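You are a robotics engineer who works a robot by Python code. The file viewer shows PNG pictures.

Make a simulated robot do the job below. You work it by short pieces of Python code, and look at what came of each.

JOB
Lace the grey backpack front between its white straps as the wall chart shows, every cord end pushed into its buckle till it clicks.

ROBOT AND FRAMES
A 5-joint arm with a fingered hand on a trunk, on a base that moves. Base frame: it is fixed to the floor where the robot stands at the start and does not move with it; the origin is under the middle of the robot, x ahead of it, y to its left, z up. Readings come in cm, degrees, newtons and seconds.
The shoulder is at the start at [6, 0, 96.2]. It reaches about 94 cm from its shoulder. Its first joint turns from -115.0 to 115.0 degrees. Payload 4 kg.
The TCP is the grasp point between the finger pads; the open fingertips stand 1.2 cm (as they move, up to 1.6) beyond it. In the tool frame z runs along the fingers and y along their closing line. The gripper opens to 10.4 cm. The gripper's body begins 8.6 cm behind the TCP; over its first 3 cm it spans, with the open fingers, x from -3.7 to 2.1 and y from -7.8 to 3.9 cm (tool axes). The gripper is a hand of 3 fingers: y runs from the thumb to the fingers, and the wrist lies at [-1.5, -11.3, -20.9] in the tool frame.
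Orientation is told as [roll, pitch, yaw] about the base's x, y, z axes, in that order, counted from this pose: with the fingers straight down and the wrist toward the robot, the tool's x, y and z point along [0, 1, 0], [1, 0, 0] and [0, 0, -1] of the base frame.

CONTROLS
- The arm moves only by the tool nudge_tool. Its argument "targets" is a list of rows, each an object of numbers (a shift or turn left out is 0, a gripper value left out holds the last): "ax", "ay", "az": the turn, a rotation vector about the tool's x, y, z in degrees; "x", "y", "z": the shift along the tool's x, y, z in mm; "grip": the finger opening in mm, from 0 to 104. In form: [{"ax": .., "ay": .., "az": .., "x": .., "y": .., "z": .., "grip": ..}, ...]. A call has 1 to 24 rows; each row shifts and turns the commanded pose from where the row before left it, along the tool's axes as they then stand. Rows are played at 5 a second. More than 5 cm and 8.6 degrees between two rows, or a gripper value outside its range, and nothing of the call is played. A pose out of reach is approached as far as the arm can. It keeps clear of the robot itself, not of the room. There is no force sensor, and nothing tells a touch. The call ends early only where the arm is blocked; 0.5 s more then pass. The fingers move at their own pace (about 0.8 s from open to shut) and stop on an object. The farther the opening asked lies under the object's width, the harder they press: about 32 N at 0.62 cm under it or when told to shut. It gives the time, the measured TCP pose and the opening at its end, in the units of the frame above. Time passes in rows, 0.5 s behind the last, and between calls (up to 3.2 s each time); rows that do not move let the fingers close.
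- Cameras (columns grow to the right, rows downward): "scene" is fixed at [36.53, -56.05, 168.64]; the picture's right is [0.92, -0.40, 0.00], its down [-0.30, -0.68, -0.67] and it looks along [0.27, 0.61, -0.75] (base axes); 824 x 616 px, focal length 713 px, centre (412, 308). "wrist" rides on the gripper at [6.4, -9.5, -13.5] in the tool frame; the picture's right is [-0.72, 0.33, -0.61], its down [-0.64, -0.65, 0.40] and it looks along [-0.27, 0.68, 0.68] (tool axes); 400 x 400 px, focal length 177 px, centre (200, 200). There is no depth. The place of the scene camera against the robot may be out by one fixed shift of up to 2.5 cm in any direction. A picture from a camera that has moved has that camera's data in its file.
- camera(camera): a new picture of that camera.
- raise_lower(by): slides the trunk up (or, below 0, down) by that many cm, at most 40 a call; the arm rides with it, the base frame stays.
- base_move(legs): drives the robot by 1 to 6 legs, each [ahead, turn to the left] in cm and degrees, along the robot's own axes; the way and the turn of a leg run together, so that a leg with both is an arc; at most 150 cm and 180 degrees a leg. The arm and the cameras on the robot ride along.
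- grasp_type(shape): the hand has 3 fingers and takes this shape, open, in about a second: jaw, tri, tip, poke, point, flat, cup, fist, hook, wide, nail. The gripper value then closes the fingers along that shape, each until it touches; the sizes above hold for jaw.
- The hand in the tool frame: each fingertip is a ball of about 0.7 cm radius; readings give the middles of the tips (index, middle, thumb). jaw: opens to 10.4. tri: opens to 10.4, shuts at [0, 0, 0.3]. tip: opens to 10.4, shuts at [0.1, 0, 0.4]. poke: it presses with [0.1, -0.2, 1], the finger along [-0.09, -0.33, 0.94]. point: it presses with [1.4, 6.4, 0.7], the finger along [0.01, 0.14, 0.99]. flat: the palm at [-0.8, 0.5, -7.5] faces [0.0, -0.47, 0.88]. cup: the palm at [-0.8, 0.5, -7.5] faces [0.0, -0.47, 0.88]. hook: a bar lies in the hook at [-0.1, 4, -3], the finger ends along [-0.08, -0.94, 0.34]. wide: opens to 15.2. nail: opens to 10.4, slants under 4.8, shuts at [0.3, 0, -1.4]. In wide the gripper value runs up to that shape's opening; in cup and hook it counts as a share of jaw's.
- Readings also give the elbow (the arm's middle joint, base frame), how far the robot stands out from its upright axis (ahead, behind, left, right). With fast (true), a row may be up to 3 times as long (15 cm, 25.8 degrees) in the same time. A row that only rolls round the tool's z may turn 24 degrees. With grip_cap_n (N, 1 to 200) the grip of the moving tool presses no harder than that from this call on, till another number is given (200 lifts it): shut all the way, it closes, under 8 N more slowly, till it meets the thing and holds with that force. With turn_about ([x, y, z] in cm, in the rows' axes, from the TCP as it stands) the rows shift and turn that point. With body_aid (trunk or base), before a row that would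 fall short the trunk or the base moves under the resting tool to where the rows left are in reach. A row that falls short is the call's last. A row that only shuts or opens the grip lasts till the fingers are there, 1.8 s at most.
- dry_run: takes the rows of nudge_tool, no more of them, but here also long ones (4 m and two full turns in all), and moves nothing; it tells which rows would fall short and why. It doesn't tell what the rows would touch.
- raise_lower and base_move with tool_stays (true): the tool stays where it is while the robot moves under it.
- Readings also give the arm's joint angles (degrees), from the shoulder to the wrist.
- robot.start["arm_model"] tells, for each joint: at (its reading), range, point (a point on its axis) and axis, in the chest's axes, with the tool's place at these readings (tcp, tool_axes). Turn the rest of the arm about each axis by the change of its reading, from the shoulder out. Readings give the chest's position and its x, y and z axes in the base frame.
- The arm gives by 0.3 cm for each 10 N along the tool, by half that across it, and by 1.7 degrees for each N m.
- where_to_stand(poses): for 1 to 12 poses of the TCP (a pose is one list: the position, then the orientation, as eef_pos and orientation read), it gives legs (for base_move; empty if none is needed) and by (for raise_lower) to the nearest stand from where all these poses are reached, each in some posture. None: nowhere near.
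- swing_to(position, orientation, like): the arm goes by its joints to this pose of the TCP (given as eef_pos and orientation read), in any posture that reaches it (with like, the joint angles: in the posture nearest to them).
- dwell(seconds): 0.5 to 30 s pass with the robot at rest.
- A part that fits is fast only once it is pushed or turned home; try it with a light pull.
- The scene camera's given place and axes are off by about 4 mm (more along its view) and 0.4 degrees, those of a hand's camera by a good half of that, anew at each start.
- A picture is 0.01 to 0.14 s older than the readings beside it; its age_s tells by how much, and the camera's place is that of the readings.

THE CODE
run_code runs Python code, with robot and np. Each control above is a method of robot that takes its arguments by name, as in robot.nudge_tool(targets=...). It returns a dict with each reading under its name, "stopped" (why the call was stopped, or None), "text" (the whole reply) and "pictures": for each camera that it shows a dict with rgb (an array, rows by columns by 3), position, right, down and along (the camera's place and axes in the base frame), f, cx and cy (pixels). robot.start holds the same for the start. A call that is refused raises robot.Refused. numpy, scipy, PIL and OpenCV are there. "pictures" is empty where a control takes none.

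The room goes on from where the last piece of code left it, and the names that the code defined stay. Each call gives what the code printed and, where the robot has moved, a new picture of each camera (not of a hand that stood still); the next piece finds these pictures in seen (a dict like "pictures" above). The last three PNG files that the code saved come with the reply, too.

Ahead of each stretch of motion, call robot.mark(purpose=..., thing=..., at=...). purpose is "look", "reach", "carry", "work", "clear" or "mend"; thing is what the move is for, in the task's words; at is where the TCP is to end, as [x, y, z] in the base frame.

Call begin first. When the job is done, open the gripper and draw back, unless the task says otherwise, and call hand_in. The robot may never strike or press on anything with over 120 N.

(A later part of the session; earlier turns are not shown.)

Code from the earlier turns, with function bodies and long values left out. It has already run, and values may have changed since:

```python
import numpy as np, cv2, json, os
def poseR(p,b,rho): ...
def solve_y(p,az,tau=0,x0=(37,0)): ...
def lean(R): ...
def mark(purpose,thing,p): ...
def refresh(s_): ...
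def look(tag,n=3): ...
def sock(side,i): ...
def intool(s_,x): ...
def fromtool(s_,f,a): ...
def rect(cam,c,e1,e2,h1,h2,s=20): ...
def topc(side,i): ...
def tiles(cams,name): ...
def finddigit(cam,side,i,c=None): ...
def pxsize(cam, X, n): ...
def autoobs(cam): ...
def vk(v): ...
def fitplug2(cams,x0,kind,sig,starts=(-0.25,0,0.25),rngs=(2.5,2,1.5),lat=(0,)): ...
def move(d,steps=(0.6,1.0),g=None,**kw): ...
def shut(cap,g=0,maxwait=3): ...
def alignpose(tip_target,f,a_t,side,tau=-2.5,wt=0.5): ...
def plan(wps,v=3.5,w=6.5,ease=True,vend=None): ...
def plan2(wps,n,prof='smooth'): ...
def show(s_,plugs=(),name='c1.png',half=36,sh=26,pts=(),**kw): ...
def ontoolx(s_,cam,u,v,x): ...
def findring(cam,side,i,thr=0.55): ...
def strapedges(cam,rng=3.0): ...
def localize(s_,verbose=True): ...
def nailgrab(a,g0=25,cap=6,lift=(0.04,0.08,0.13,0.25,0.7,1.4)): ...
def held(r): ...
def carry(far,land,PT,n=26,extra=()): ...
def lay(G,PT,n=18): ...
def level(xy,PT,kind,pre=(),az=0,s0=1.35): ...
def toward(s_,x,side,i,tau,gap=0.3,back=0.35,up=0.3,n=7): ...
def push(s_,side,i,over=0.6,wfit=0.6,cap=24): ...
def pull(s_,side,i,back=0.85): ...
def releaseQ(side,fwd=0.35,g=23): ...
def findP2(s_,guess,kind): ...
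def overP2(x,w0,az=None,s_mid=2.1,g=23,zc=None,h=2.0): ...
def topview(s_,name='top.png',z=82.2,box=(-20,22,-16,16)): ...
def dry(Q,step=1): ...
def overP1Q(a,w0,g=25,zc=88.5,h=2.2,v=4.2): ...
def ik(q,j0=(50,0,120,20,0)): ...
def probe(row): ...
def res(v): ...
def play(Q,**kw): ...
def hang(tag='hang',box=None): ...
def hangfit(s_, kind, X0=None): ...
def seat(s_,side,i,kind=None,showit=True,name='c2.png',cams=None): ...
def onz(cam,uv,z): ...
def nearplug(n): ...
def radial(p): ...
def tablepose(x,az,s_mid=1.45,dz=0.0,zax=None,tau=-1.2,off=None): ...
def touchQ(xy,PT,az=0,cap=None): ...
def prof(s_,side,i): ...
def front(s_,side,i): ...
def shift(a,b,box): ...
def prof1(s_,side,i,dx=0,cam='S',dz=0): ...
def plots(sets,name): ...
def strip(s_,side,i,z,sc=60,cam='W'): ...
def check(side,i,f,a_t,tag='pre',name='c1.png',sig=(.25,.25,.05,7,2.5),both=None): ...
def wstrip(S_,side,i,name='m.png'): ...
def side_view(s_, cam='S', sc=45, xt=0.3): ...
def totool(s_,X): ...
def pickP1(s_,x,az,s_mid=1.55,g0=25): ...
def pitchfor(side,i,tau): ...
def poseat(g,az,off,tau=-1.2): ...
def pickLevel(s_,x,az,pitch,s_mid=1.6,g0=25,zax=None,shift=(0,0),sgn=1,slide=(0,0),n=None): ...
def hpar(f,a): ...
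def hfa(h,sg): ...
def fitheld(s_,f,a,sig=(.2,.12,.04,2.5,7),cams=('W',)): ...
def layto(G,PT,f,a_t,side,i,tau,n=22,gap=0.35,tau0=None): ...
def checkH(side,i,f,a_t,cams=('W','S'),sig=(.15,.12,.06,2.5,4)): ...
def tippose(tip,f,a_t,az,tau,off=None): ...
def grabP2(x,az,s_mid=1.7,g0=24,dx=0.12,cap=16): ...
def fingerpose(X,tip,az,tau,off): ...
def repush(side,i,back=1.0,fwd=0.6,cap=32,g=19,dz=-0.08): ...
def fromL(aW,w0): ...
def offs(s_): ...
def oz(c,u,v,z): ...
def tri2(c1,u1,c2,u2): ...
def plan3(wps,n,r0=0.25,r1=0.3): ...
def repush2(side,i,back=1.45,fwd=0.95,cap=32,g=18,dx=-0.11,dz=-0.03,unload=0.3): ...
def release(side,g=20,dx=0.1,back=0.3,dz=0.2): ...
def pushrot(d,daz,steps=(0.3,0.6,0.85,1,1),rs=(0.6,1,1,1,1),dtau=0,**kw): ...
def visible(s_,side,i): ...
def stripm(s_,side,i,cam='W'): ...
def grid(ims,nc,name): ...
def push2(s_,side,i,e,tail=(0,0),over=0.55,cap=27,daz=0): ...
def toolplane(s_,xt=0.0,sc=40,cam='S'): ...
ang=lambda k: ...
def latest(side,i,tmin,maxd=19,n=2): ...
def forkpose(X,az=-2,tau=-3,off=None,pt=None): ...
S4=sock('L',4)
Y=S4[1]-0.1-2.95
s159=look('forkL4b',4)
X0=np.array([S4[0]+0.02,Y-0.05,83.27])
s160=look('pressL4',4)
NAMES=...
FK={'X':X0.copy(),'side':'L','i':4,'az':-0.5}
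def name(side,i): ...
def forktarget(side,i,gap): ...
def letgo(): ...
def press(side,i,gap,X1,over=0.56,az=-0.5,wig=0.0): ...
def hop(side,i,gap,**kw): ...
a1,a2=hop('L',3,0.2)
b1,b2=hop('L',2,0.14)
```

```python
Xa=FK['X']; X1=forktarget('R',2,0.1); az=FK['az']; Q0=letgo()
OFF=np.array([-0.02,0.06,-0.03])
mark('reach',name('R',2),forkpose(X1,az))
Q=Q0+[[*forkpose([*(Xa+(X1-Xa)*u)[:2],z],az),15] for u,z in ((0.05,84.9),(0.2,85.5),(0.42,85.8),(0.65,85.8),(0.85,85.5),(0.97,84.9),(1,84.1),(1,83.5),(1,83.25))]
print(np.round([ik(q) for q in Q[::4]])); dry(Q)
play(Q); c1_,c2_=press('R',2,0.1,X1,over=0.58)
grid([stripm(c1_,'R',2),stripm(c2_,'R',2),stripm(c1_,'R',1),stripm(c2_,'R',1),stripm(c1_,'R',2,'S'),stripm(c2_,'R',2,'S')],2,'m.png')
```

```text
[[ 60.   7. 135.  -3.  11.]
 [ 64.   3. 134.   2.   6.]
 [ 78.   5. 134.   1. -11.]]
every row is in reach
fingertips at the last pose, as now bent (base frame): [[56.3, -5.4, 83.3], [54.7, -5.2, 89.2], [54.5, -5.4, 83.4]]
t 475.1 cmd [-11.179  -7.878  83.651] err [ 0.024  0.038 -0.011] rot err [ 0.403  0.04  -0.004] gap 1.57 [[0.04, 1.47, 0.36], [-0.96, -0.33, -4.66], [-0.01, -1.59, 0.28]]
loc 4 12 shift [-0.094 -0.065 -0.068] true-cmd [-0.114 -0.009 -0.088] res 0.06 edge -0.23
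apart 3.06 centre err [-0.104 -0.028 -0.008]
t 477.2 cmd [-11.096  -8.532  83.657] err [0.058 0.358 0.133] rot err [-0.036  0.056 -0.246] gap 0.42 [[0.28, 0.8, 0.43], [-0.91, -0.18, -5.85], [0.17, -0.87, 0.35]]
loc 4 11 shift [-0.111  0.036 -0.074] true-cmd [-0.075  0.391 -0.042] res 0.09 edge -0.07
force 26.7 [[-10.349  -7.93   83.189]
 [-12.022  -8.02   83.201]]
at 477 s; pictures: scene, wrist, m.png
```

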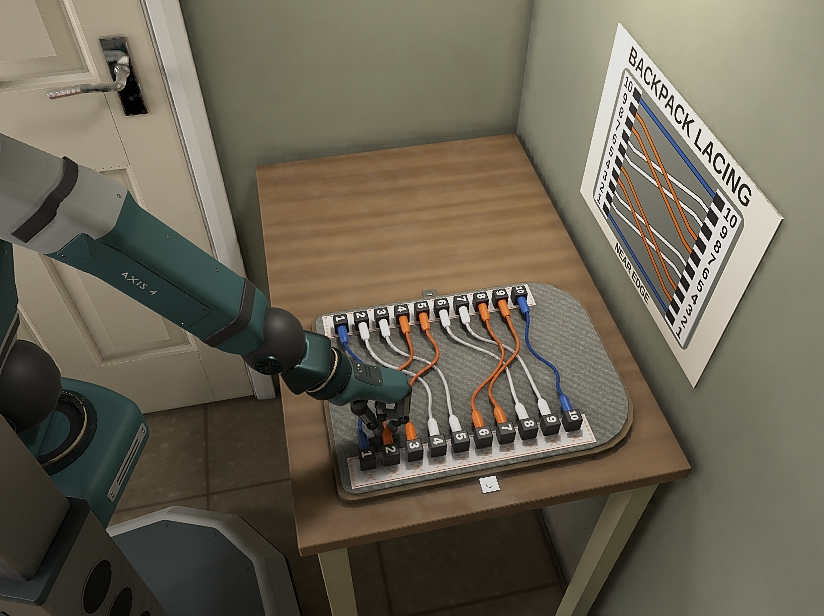

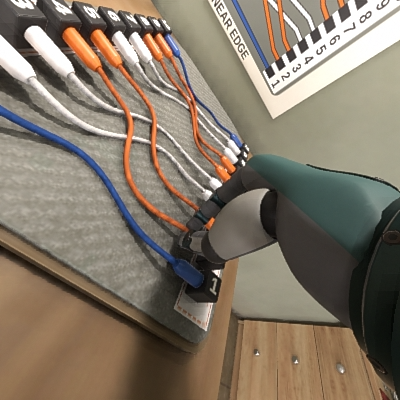

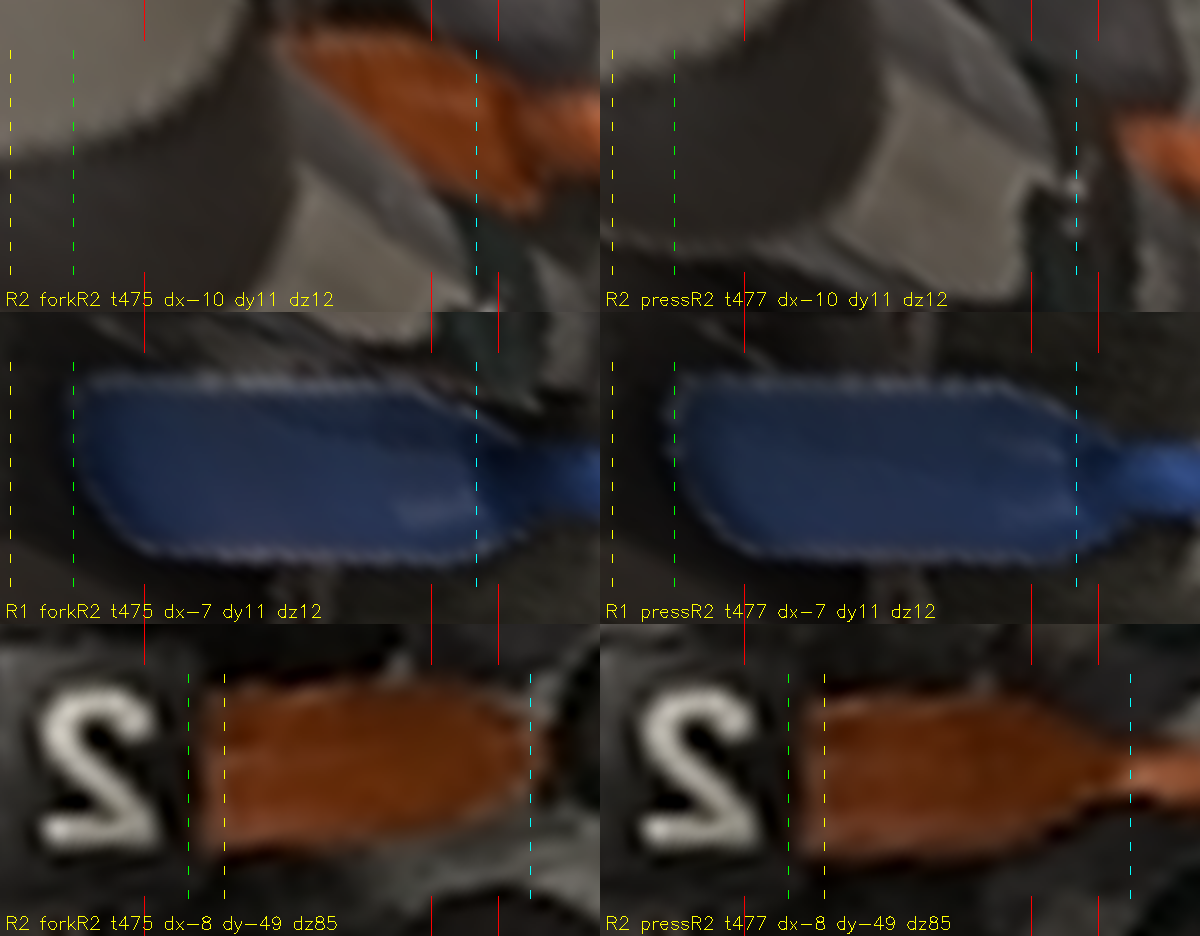

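```python
OFF=np.array([-0.08,0.01,-0.08])
d1,d2=hop('R',3,0.14,over=0.6)
grid([stripm(d1,'R',2),stripm(d2,'R',2),stripm(d1,'R',1),stripm(d2,'R',1),stripm(d1,'R',3,'S'),stripm(d2,'R',3,'S')],2,'m.png')
```

```text
t 479.2 cmd [-7.906 -7.797 83.702] err [-0.003  0.036  0.038] rot err [-0.205 -0.043 -0.023] gap 1.3 [[0.02, 1.31, 0.39], [-0.9, -0.36, -4.65], [0.06, -1.52, 0.32]]
loc 5 12 shift [ 0.012 -0.033 -0.054] true-cmd [-0.002 -0.003 -0.033] res 0.07 edge -0.2
apart 2.83 centre err [0.029 0.048 0.056]
t 481.2 cmd [-7.929 -8.571 83.656] err [-0.045  0.572 -0.026] rot err [-0.034  0.154 -0.246] gap 0.07 [[0.23, 0.7, 0.44], [-0.88, -0.25, -5.76], [0.16, -1.03, 0.32]]
loc 5 8 shift [-0.057 -0.004 -0.042] true-cmd [-0.099  0.509 -0.029] res 0.05 edge -0.15
force 34.1 [[-7.304 -7.898 83.196]
 [-9.039 -7.943 83.236]]
at 481 s; pictures: scene, wrist, m.png
```

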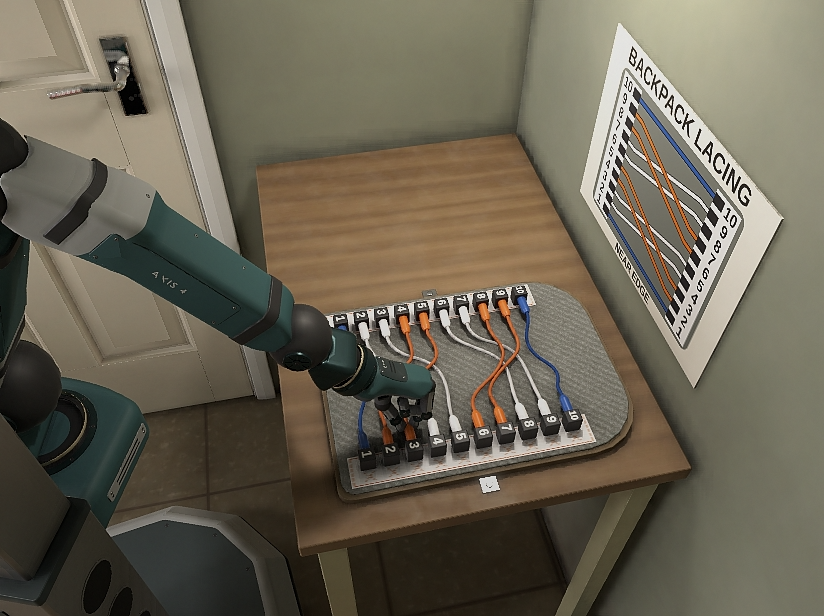

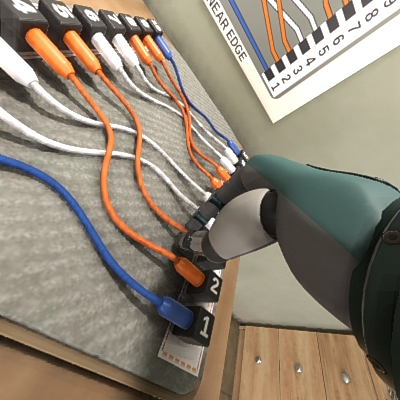

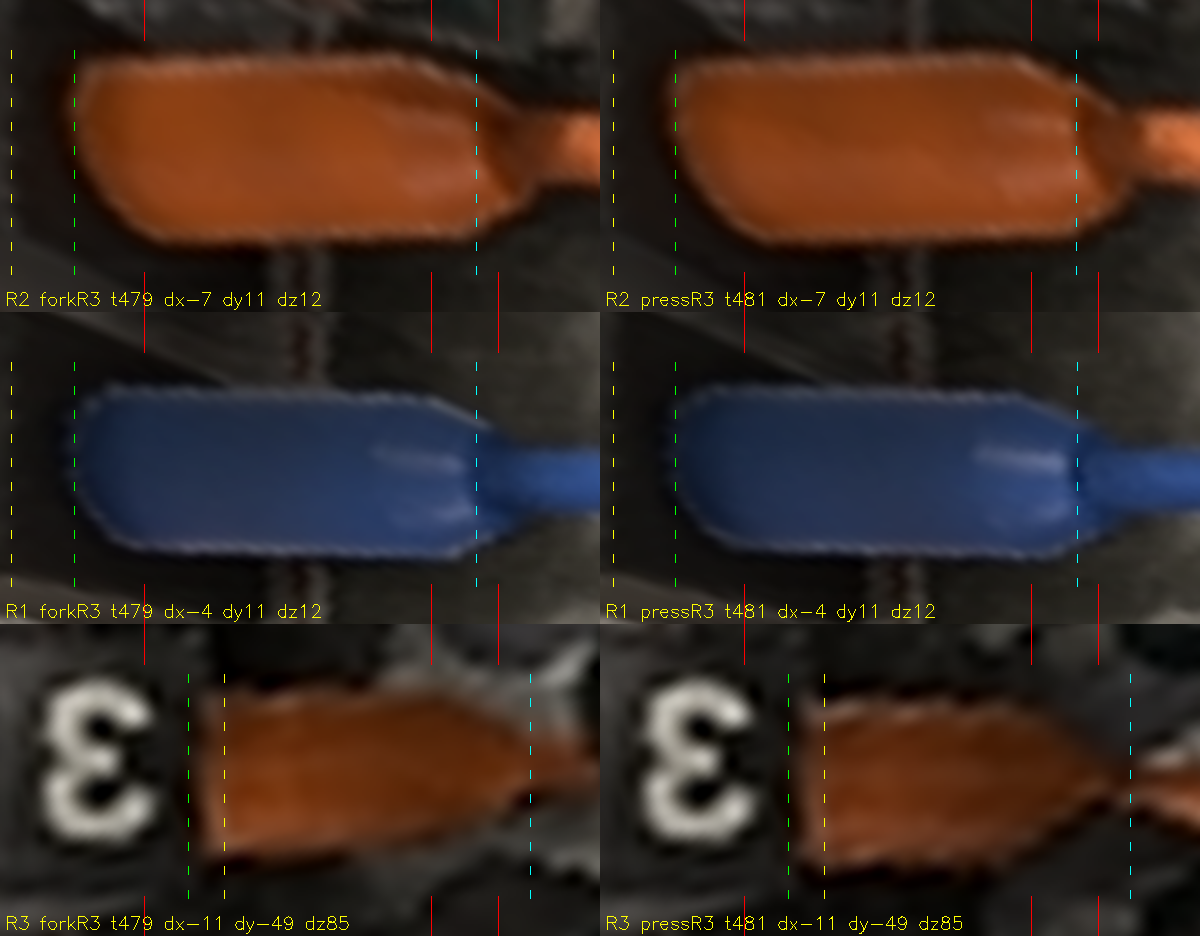

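```python
X=FK['X']+[0.13,0,0.07]; play([[*forkpose(X+[0,-0.74,0],-0.5),0]]*2); FK['X']=X
d3=look('press2R3',3); localize(d3); print(d3['T'][[0,2]])
OFF=np.array([-0.07,0.02,-0.06])
e1,e2=hop('R',4,0.3,over=0.6)
grid([stripm(e1,'R',3),stripm(e2,'R',3),stripm(e1,'R',2),stripm(e2,'R',2),stripm(e1,'R',4,'S'),stripm(e2,'R',4,'S')],2,'m.png')
```

```text
t 481.7 cmd [-7.799 -8.571 83.726] err [-0.129  0.388 -0.056] rot err [-0.034  0.134 -0.246] gap 0.07 [[0.23, 0.7, 0.44], [-0.88, -0.25, -5.76], [0.16, -1.03, 0.32]]
loc 5 9 shift [ 0.002  0.025 -0.013] true-cmd [-0.149  0.452 -0.04 ] res 0.05 edge -0.06
[[-7.225 -7.954 83.256]
 [-8.959 -7.999 83.294]]
t 483.8 cmd [-4.703 -7.656 83.682] err [ 0.093  0.015 -0.302] rot err [-0.117 -0.096 -0.136] gap 1.7 [[0.04, 1.56, 0.37], [-0.94, -0.41, -4.69], [-0.02, -1.64, 0.32]]
loc 5 9 shift [-0.03  -0.058  0.014] true-cmd [-0.004 -0.051 -0.101] res 0.06 edge -0.24
apart 3.2 centre err [ 0.08  -0.038 -0.014]
t 486.0 cmd [-4.767 -8.52  83.693] err [0.056 0.513 0.077] rot err [ 0.067  0.136 -0.259] gap 0.43 [[0.21, 0.83, 0.35], [-0.72, -0.3, -5.81], [0.18, -0.95, 0.22]]
loc 5 10 shift [-0.11   0.014 -0.075] true-cmd [-0.092  0.503 -0.059] res 0.07 edge -0.06
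force 36.9 [[-4.011 -7.859 83.301]
 [-5.795 -7.862 83.346]]
at 486 s; pictures: scene, wrist, m.png
```

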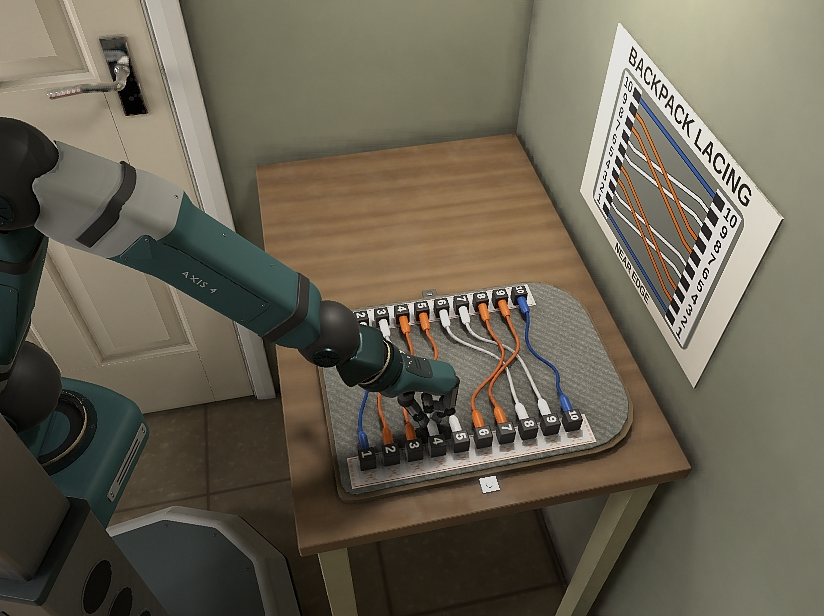

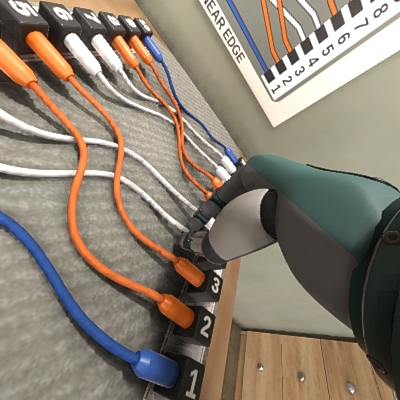

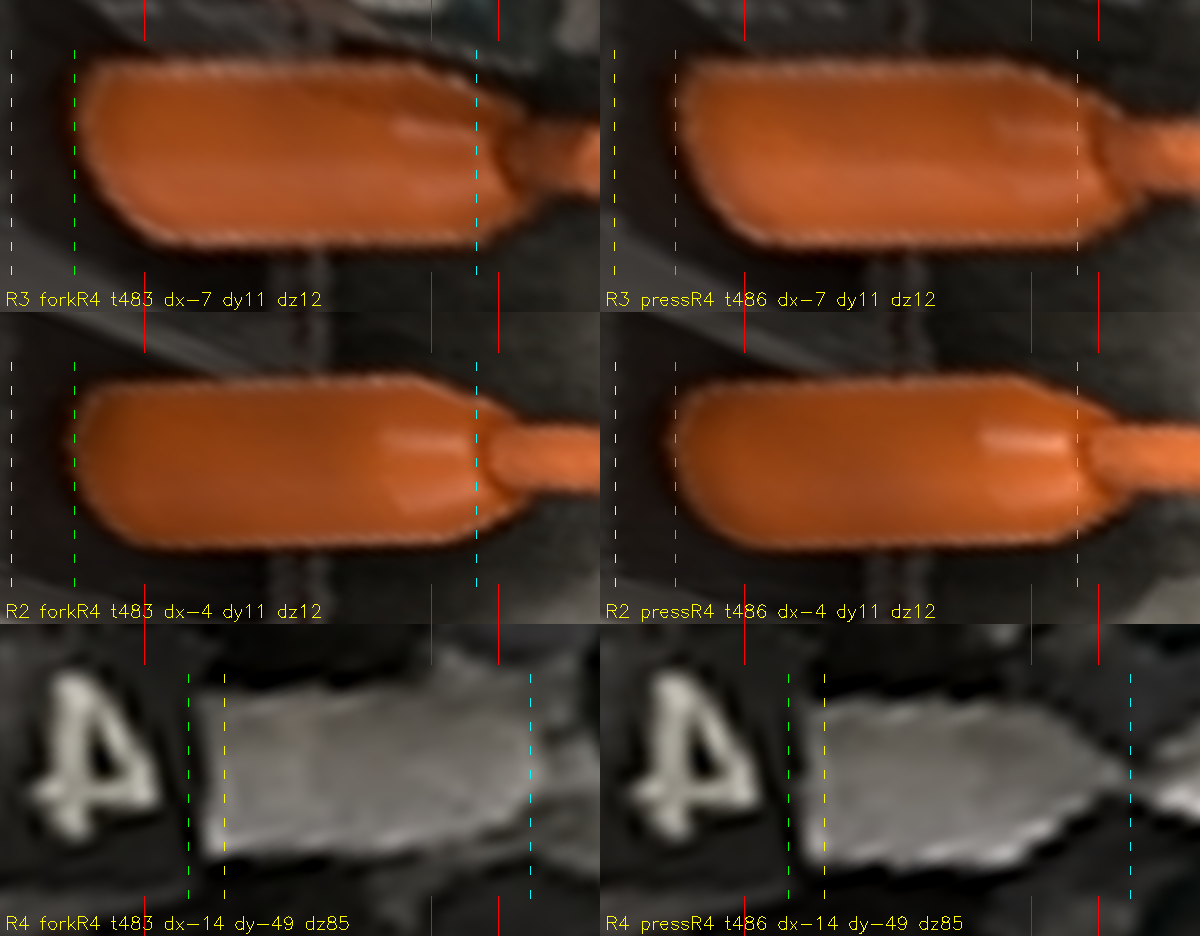

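```python
X=FK['X']+[0.1,0,0.0]; play([[*forkpose(X+[0,-0.9-dy,dz],-0.5),0] for dy,dz in ((0.08,0.06),(0.18,0.0),(0.18,-0.03))],grip_cap_n=26); FK['X']=X
e3=look('press2R4',4); localize(e3); print(e3['T'][[0,2]])
grid([stripm(e2,'R',4,'S'),stripm(e3,'R',4,'S'),stripm(d3,'R',3,'S'),stripm(c2_,'R',2,'S')],2,'m.png')
```

```text
t 486.7 cmd [-4.667 -8.7   83.663] err [0.018 0.531 0.017] rot err [ 0.08   0.266 -0.16 ] gap 0.36 [[0.24, 0.74, 0.42], [-0.72, -0.3, -5.81], [0.2, -0.95, 0.35]]
loc 5 10 shift [-0.088  0.024 -0.01 ] true-cmd [-0.106  0.572  0.037] res 0.06 edge -0.14
[[-4.011 -7.947 83.29 ]
 [-5.703 -7.969 83.28 ]]
at 487 s; pictures: scene, wrist, m.png
```

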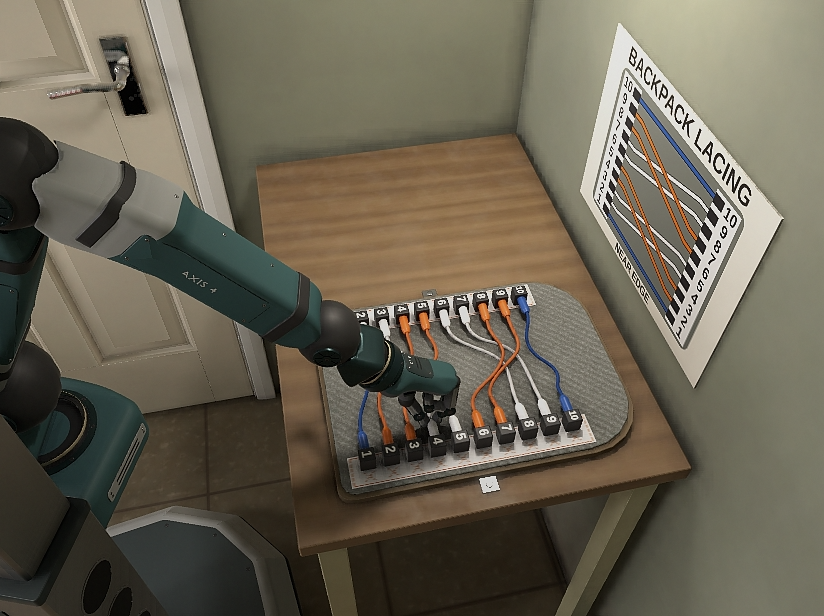

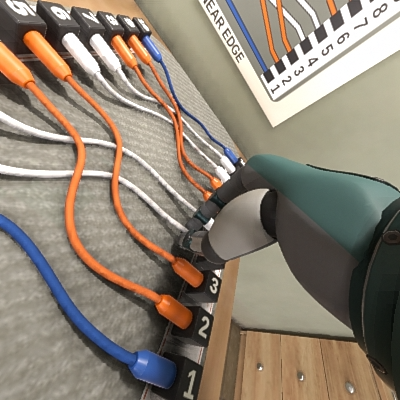

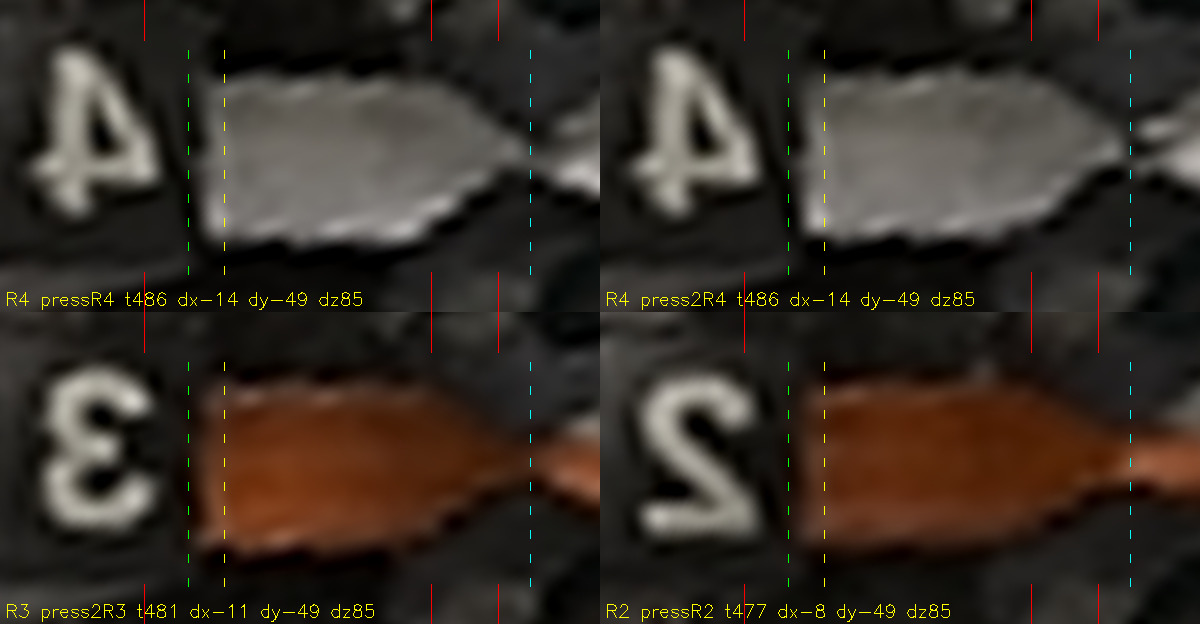

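```python
def letgo():
    sg=1 if FK['side']=='L' else -1; X=FK['X']; az=FK['az']; g=FK['gap']
    return [[*forkpose(X+d,az),15] for d in ([0,sg*(g+0.42),0],[0,sg*(g+0.15),0.03],[0,sg*(g-0.05),0.7])]
FK['gap']=0.3
OFF=np.array([-0.06,0.0,-0.07])
f1,f2=hop('R',5,0.1,over=0.66); FK['gap']=0.1
grid([stripm(f1,'R',4),stripm(f2,'R',4),stripm(f1,'R',3),stripm(f2,'R',3),stripm(f1,'R',2),stripm(f2,'R',2),stripm(f1,'R',5,'S'),stripm(f2,'R',5,'S')],2,'m.png')
```

```text
t 488.9 cmd [-1.5   -7.843 83.693] err [ 0.035 -0.086 -0.053] rot err [-0.028 -0.131 -0.247] gap 1.55 [[0.05, 1.48, 0.39], [-0.9, -0.39, -4.64], [-0.07, -1.6, 0.31]]
loc 5 10 shift [-0.059 -0.033 -0.061] true-cmd [-0.036 -0.023 -0.084] res 0.04 edge -0.32
apart 3.08 centre err [ 0.018 -0.011  0.01 ]
t 491.1 cmd [-1.515 -8.59  83.684] err [ 0.085  0.638 -0.004] rot err [-0.006  0.247 -0.048] gap 0.26 [[0.35, 0.48, 0.42], [-0.88, -0.21, -5.87], [0.1, -1.12, 0.29]]
loc 5 12 shift [-0.063  0.034 -0.068] true-cmd [-0.041  0.585 -0.037] res 0.05 edge -0.21
force 40.5 [[-1.051 -7.71  83.214]
 [-2.659 -7.932 83.289]]
at 491 s; pictures: scene, wrist, m.png
```

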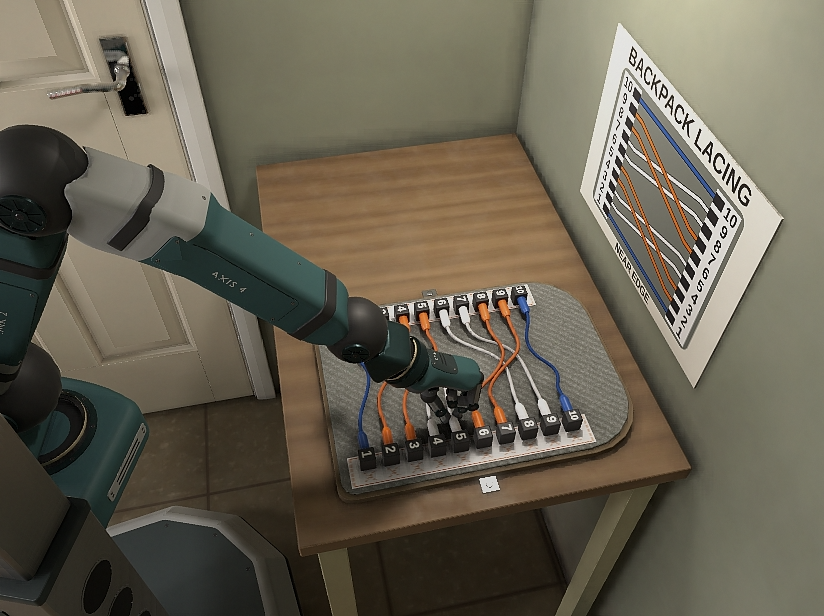

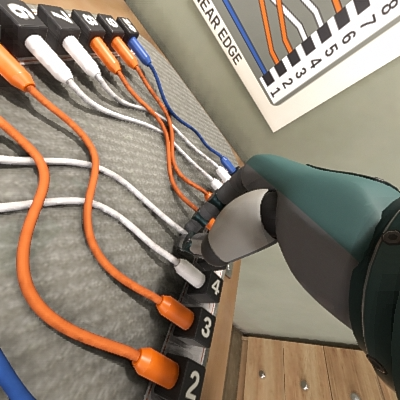

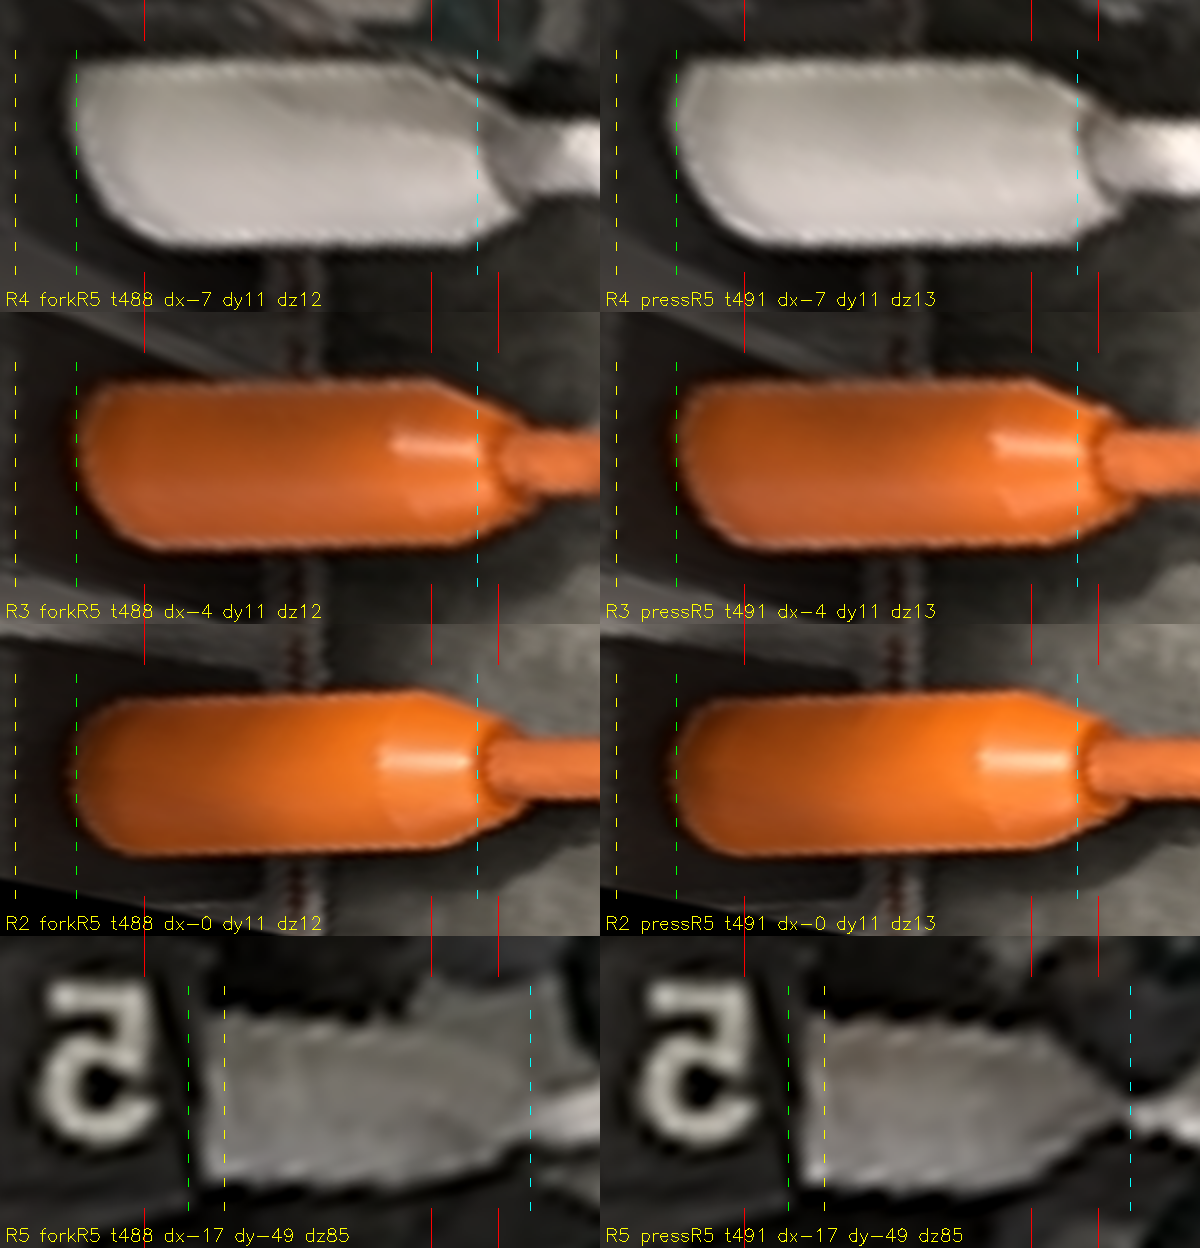

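```python
X=FK['X']+[0.33,0,0.04]; Xo=FK['X']
play([[*forkpose(Xo+(X-Xo)*u+[0,-0.74,0],-0.5),0] for u in (0.5,1,1)]); FK['X']=X
f3=look('press2R5',4); localize(f3); print(f3['T'][[0,2]],sock('R',5))
grid([stripm(f2,'R',5,'S'),stripm(f3,'R',5,'S'),stripm(e3,'R',4,'S'),stripm(c2_,'R',2,'S')],2,'m.png')
```

```text
t 491.8 cmd [-1.185 -8.57  83.724] err [-0.122  0.51   0.146] rot err [0.006 0.185 0.051] gap 0.24 [[0.35, 0.48, 0.42], [-0.88, -0.21, -5.87], [0.15, -1.14, 0.3]]
loc 5 14 shift [-0.01  -0.014 -0.101] true-cmd [-0.129  0.469  0.01 ] res 0.03 edge -0.39
[[-0.809 -7.808 83.301]
 [-2.436 -7.978 83.361]] [ -1.617 -11.004  83.294]
at 492 s; pictures: scene, wrist, m.png
```

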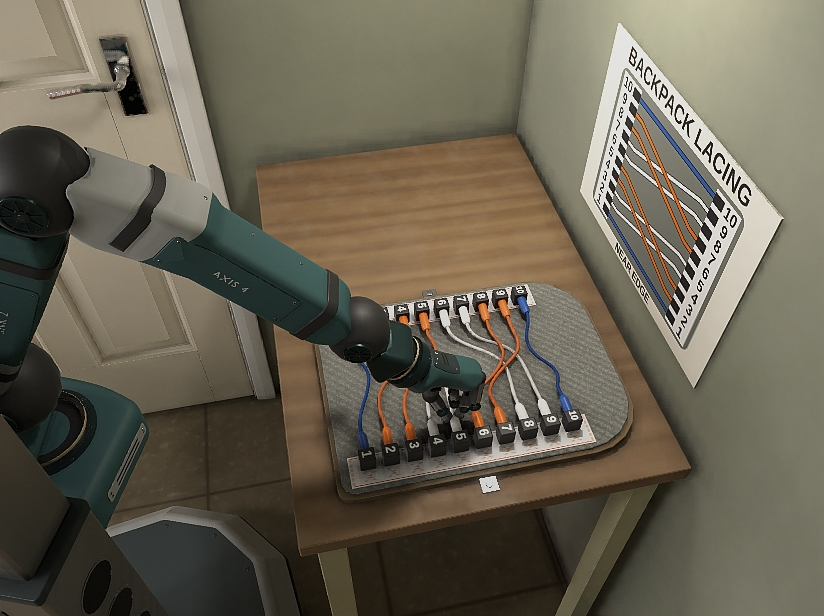

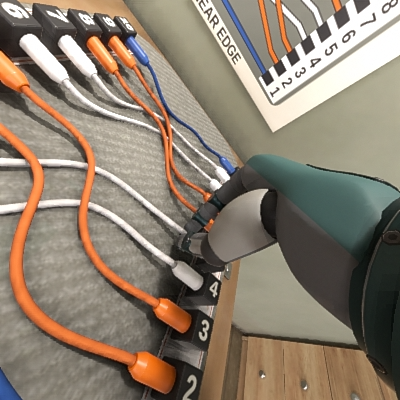

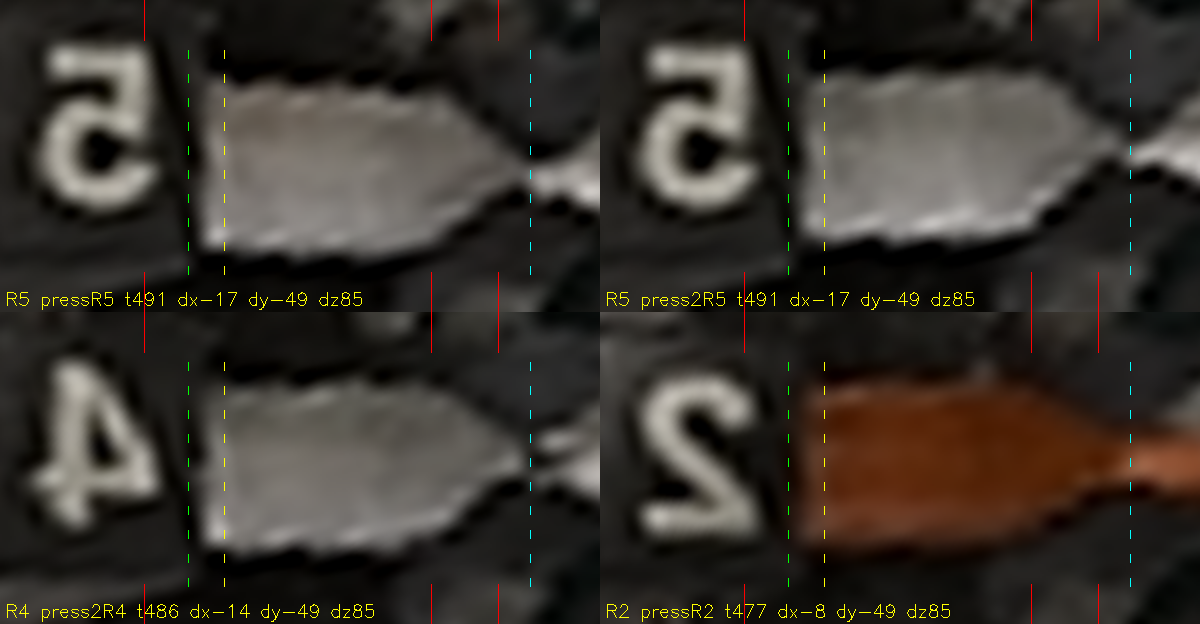

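```python
def press(side,i,gap,X1,over=0.66,az=-0.5,dxp=0.17):
    s1=look('fork'+side+str(i),4); localize(s1); T=s1['T']; d=np.linalg.norm(T[0]-T[2]); e=(T[0]+T[2])/2-X1; print('apart',round(d,2),'centre err',e)
    FK.update(X=X1.copy(),side=side,i=i,az=az,s1=s1,gap=gap)
    if d<2.55 or np.abs(e).max()>0.25: print('NOT PRESSED'); return s1,s1
    X=X1-e*0.8+[0,0,0.03]; sg=1 if side=='L' else -1; D=gap+over; FK['X']=X+[dxp,0,0]
    mark('work',name(side,i),forkpose(X+[0,sg*D,0],az))
    r=play([[*forkpose(X+[dxp*u,sg*D*k,0],az),0] for k,u in ((0,0.3),(0,0.5),(0.25,0.6),(0.6,0.8),(0.9,1),(1,1))],grip_cap_n=26)
    s2=look('press'+side+str(i),4); localize(s2); print('force',round(-sg*((s2['p']-s2['cmd'][0])-(s1['p']-s1['cmd'][0]))[1]/0.015,1),s2['T'][[0,2]],sock(side,i))
    return s1,s2
def hop(side,i,gap,pre=(),**kw):
    X0=FK['X']; X1=forktarget(side,i,gap); az=FK['az']; n=int(round(abs(X1[0]-X0[0])/3.2))
    if len(pre): play(pre)
    mark('reach',name(side,i),forkpose(X1,az))
    U={1:((0.1,84.8),(0.5,85.15),(0.9,84.85)),2:((0.05,84.8),(0.3,85.3),(0.68,85.3),(0.95,84.85)),3:((0.04,84.8),(0.22,85.35),(0.5,85.5),(0.78,85.35),(0.96,84.85))}[n]
    Q=letgo()+[[*forkpose([*(X0+(X1-X0)*u)[:2],z],az),15] for u,z in U+((1,84.1),(1,83.5),(1,83.25))]
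    play(Q); return press(side,i,gap,X1,az=az,**kw)
OFF=np.array([-0.05,-0.01,-0.07])
g1,g2=hop('R',3,0.08,pre=[[*forkpose(FK['X']+[-0.03,-0.86,0],-0.5),0]])
grid([stripm(g1,'R',3,'S'),stripm(g2,'R',3,'S'),stripm(g2,'R',5,'S'),stripm(g2,'R',4,'S')],2,'m.png')
```

```text
t 492.4 cmd [-1.225 -8.68  83.724] err [-0.064  0.582  0.176] rot err [0.105 0.275 0.039] gap 0.24 [[0.35, 0.48, 0.42], [-0.88, -0.21, -5.87], [0.15, -1.14, 0.3]]
t 494.7 cmd [-7.936 -7.837 83.692] err [-0.105  0.07  -0.082] rot err [0.019 0.086 0.15 ] gap 1.83 [[0.14, 1.47, 0.42], [-0.89, -0.28, -4.68], [-0.02, -1.57, 0.24]]
loc 6 9 shift [-0.046 -0.027 -0.075] true-cmd [-0.114  0.012 -0.132] res 0.08 edge -0.25
apart 3.05 centre err [-0.061  0.107 -0.028]
t 496.4 cmd [-7.718 -8.658 83.743] err [-0.001  0.445  0.067] rot err [ 0.079  0.192 -0.161] gap 0.44 [[0.13, 0.83, 0.4], [-0.86, -0.36, -5.41], [0.23, -1.0, 0.31]]
loc 5 9 shift [-0.089 -0.007 -0.059] true-cmd [-0.163  0.388 -0.057] res 0.08 edge -0.3
force 25.0 [[-7.031 -8.202 83.313]
 [-8.862 -8.077 83.299]] [ -8.042 -10.994  83.294]
at 496 s; pictures: scene, wrist, m.png
```

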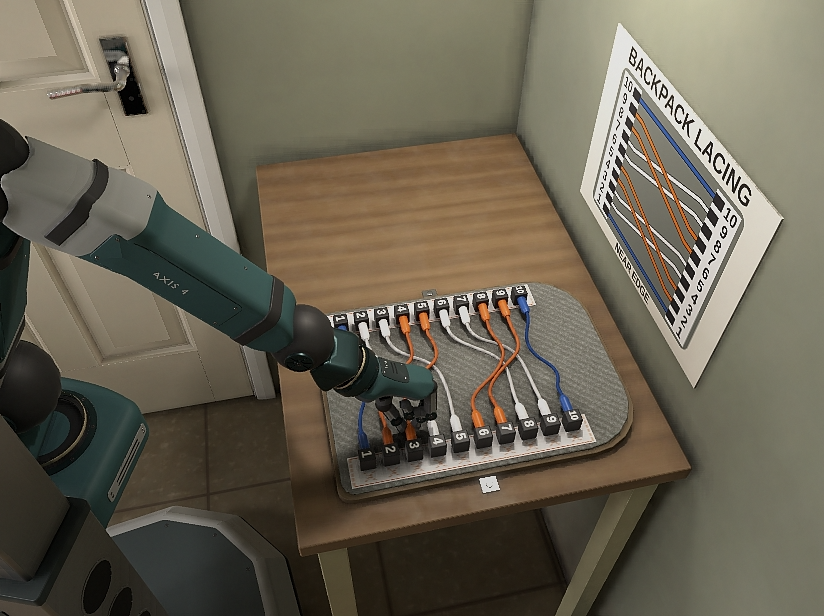

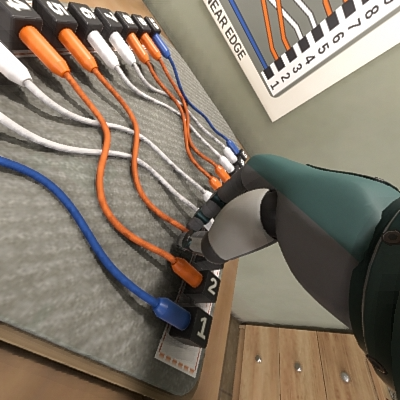

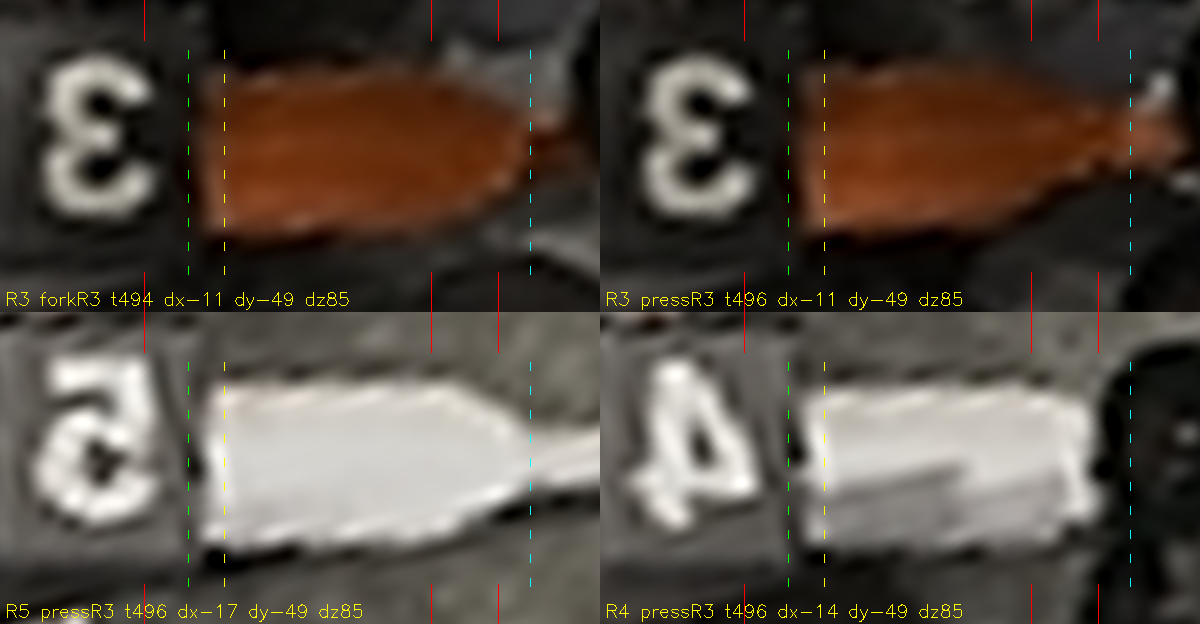

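```python
Xp=FK['X']; pre=[[*forkpose(Xp+[-0.06,-0.86,0],-0.5),0],[*forkpose(Xp+[-0.1,-0.94,-0.03],-0.5),0]]
FK['X']=Xp+[-0.1,-0.1,0]
OFF_old=OFF.copy()
h1,h2=hop('R',6,0.07,pre=pre,over=0.68,dxp=0.12)
grid([stripm(h1,'R',5),stripm(h2,'R',5),stripm(h1,'R',4),stripm(h2,'R',4),stripm(h1,'R',3),stripm(h2,'R',3),stripm(h1,'R',6,'S'),stripm(h2,'R',6,'S')],2,'m.png')
```

```text
t 497.1 cmd [-7.818 -8.857 83.713] err [0.136 0.559 0.047] rot err [ 0.078  0.383 -0.161] gap 0.4 [[0.21, 0.78, 0.38], [-0.92, -0.31, -5.81], [0.27, -0.97, 0.35]]
t 499.8 cmd [ 1.702 -7.87  83.693] err [-0.038  0.039 -0.133] rot err [-0.094  0.019  0.061] gap 1.5 [[-0.04, 1.53, 0.4], [-0.86, -0.49, -4.82], [-0.01, -1.66, 0.28]]
loc 5 8 shift [-0.063 -0.053 -0.075] true-cmd [-0.073 -0.031 -0.141] res 0.06 edge -0.04
apart 3.19 centre err [-0.035 -0.022 -0.036]
t 502.0 cmd [ 1.85  -8.599 83.751] err [-0.072  0.555  0.109] rot err [ 0.17  0.26 -0.27] gap 0.0 [[0.2, 0.57, 0.58], [-0.81, -0.27, -5.76], [0.2, -1.1, 0.29]]
loc 5 7 shift [ 0.013 -0.003 -0.13 ] true-cmd [-0.066  0.537 -0.042] res 0.06 edge -0.29
force 37.8 [[ 2.385 -7.933 83.14 ]
 [ 0.703 -7.887 83.343]] [  1.596 -11.01   83.294]
at 502 s; pictures: scene, wrist, m.png
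```

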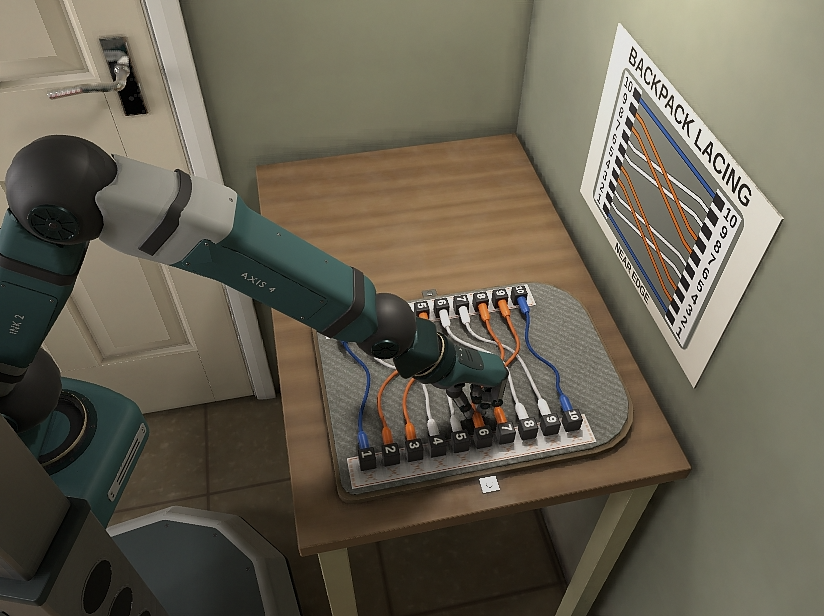

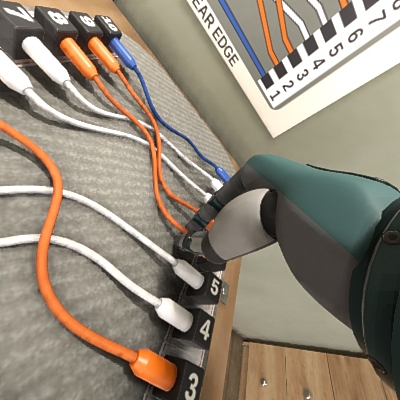

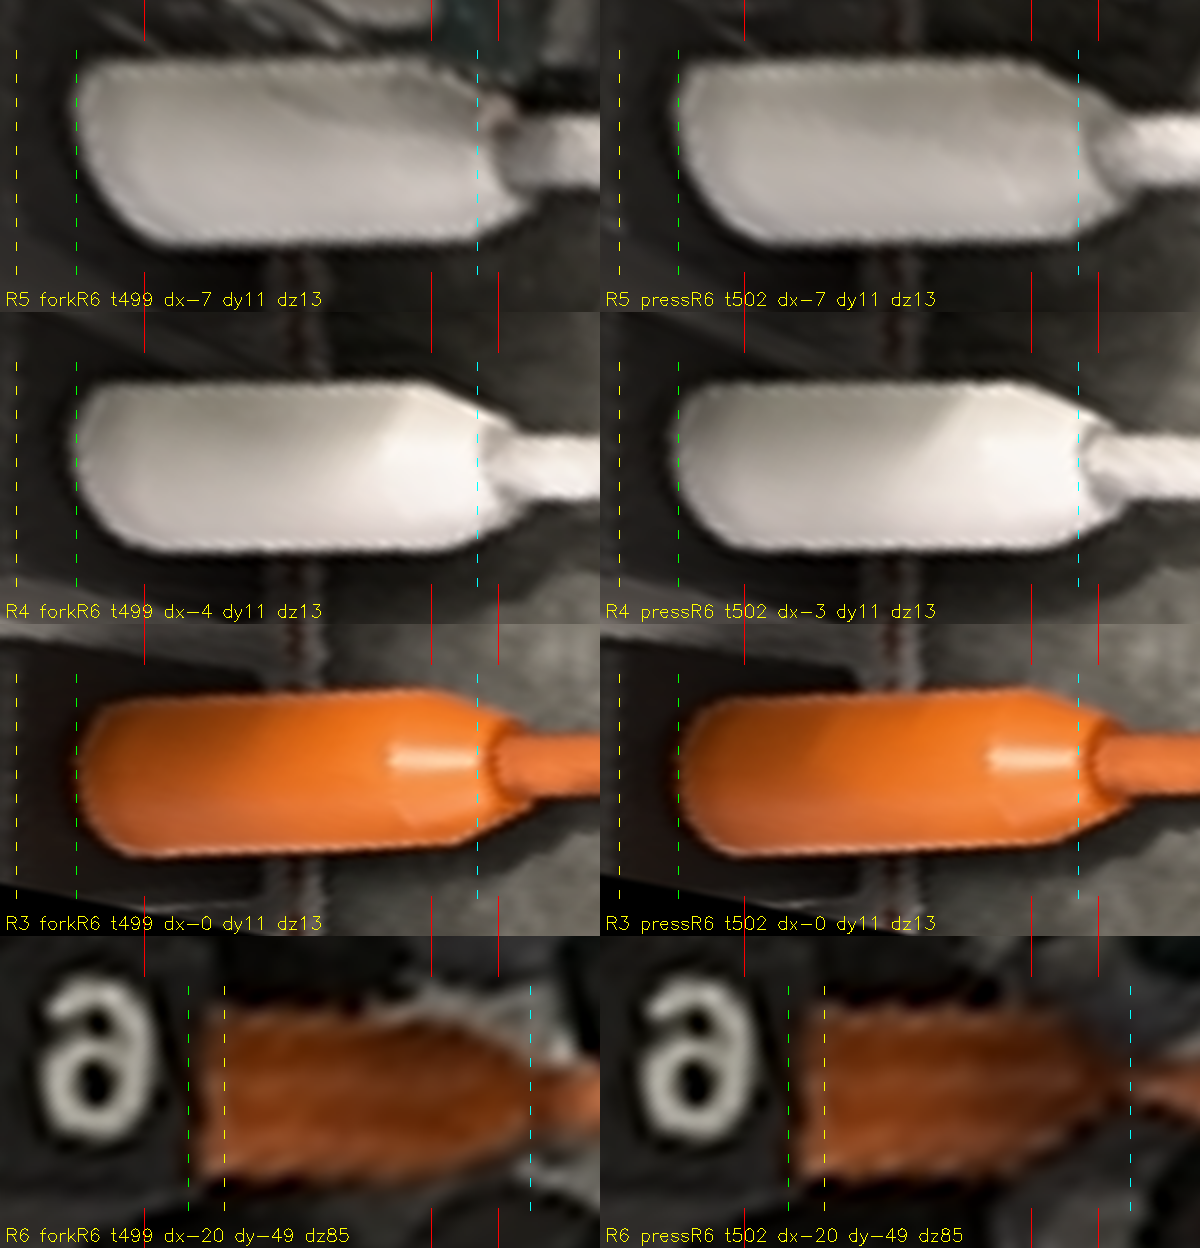

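```python
Xp=FK['X']; play([[*forkpose(Xp+[0.06,-0.8,0.04],-0.5),0],[*forkpose(Xp+[0.1,-0.86,0.04],-0.5),0]]); FK['X']=Xp+[0.05,-0.05,0.03]
Q0=letgo()
pe=np.array([-2.5,-20.3,86.0]); be=solve_y(pe,-21,0,(38,0)); R_=poseR(pe,*be); print('camera',pe+R_@np.array([6.4,-9.5,-13.5]),'lean',lean(R_))
q=np.array(Q0[-1]); k=lambda u:[q[3]+(be[0]-q[3])*u,q[4]+(be[1]-q[4])*u]
mark('clear','orange cord end, right buckle 6',pe)
Q=Q0+[[q[0],q[1],85.7,*k(0.03),15],[q[0]-0.4,-9.3,86.7,*k(0.15),15],[q[0]-1.3,-12.2,87.1,*k(0.38),15],[q[0]-2.6,-15.6,86.9,*k(0.64),15],[pe[0]+0.7,-18.4,86.4,*k(0.86),15],[pe[0]+0.1,-19.9,86.1,*k(0.98),15],[*pe,*be,15]]
r=play(Q); k1=look('overR',6); localize(k1)
grid([stripm(k1,'R',i) for i in range(1,9)],2,'m.png'); topview(k1)
```

```text
t 502.6 cmd [ 1.95  -8.708 83.791] err [-0.137  0.641  0.079] rot err [ 0.269  0.23  -0.281] gap 0.0 [[0.2, 0.57, 0.58], [-0.81, -0.27, -5.76], [0.2, -1.1, 0.29]]
camera [ -9.032 -10.807  99.441] lean -0.5193274007900608
t 505.1 cmd [ -2.5 -20.3  86. ] err [ 0.096 -0.034  0.05 ] rot err [ 0.199  0.019 -0.151] gap 1.5 [[0.04, 1.53, 0.45], [-0.85, -0.49, -4.75], [-0.11, -1.5, 0.26]]
loc 9 28 shift [-0.043 -0.024 -0.086] true-cmd [-0.015  0.029 -0.084] res 0.04 edge -0.02
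at 505 s; pictures: scene, wrist, m.png, top.png
```

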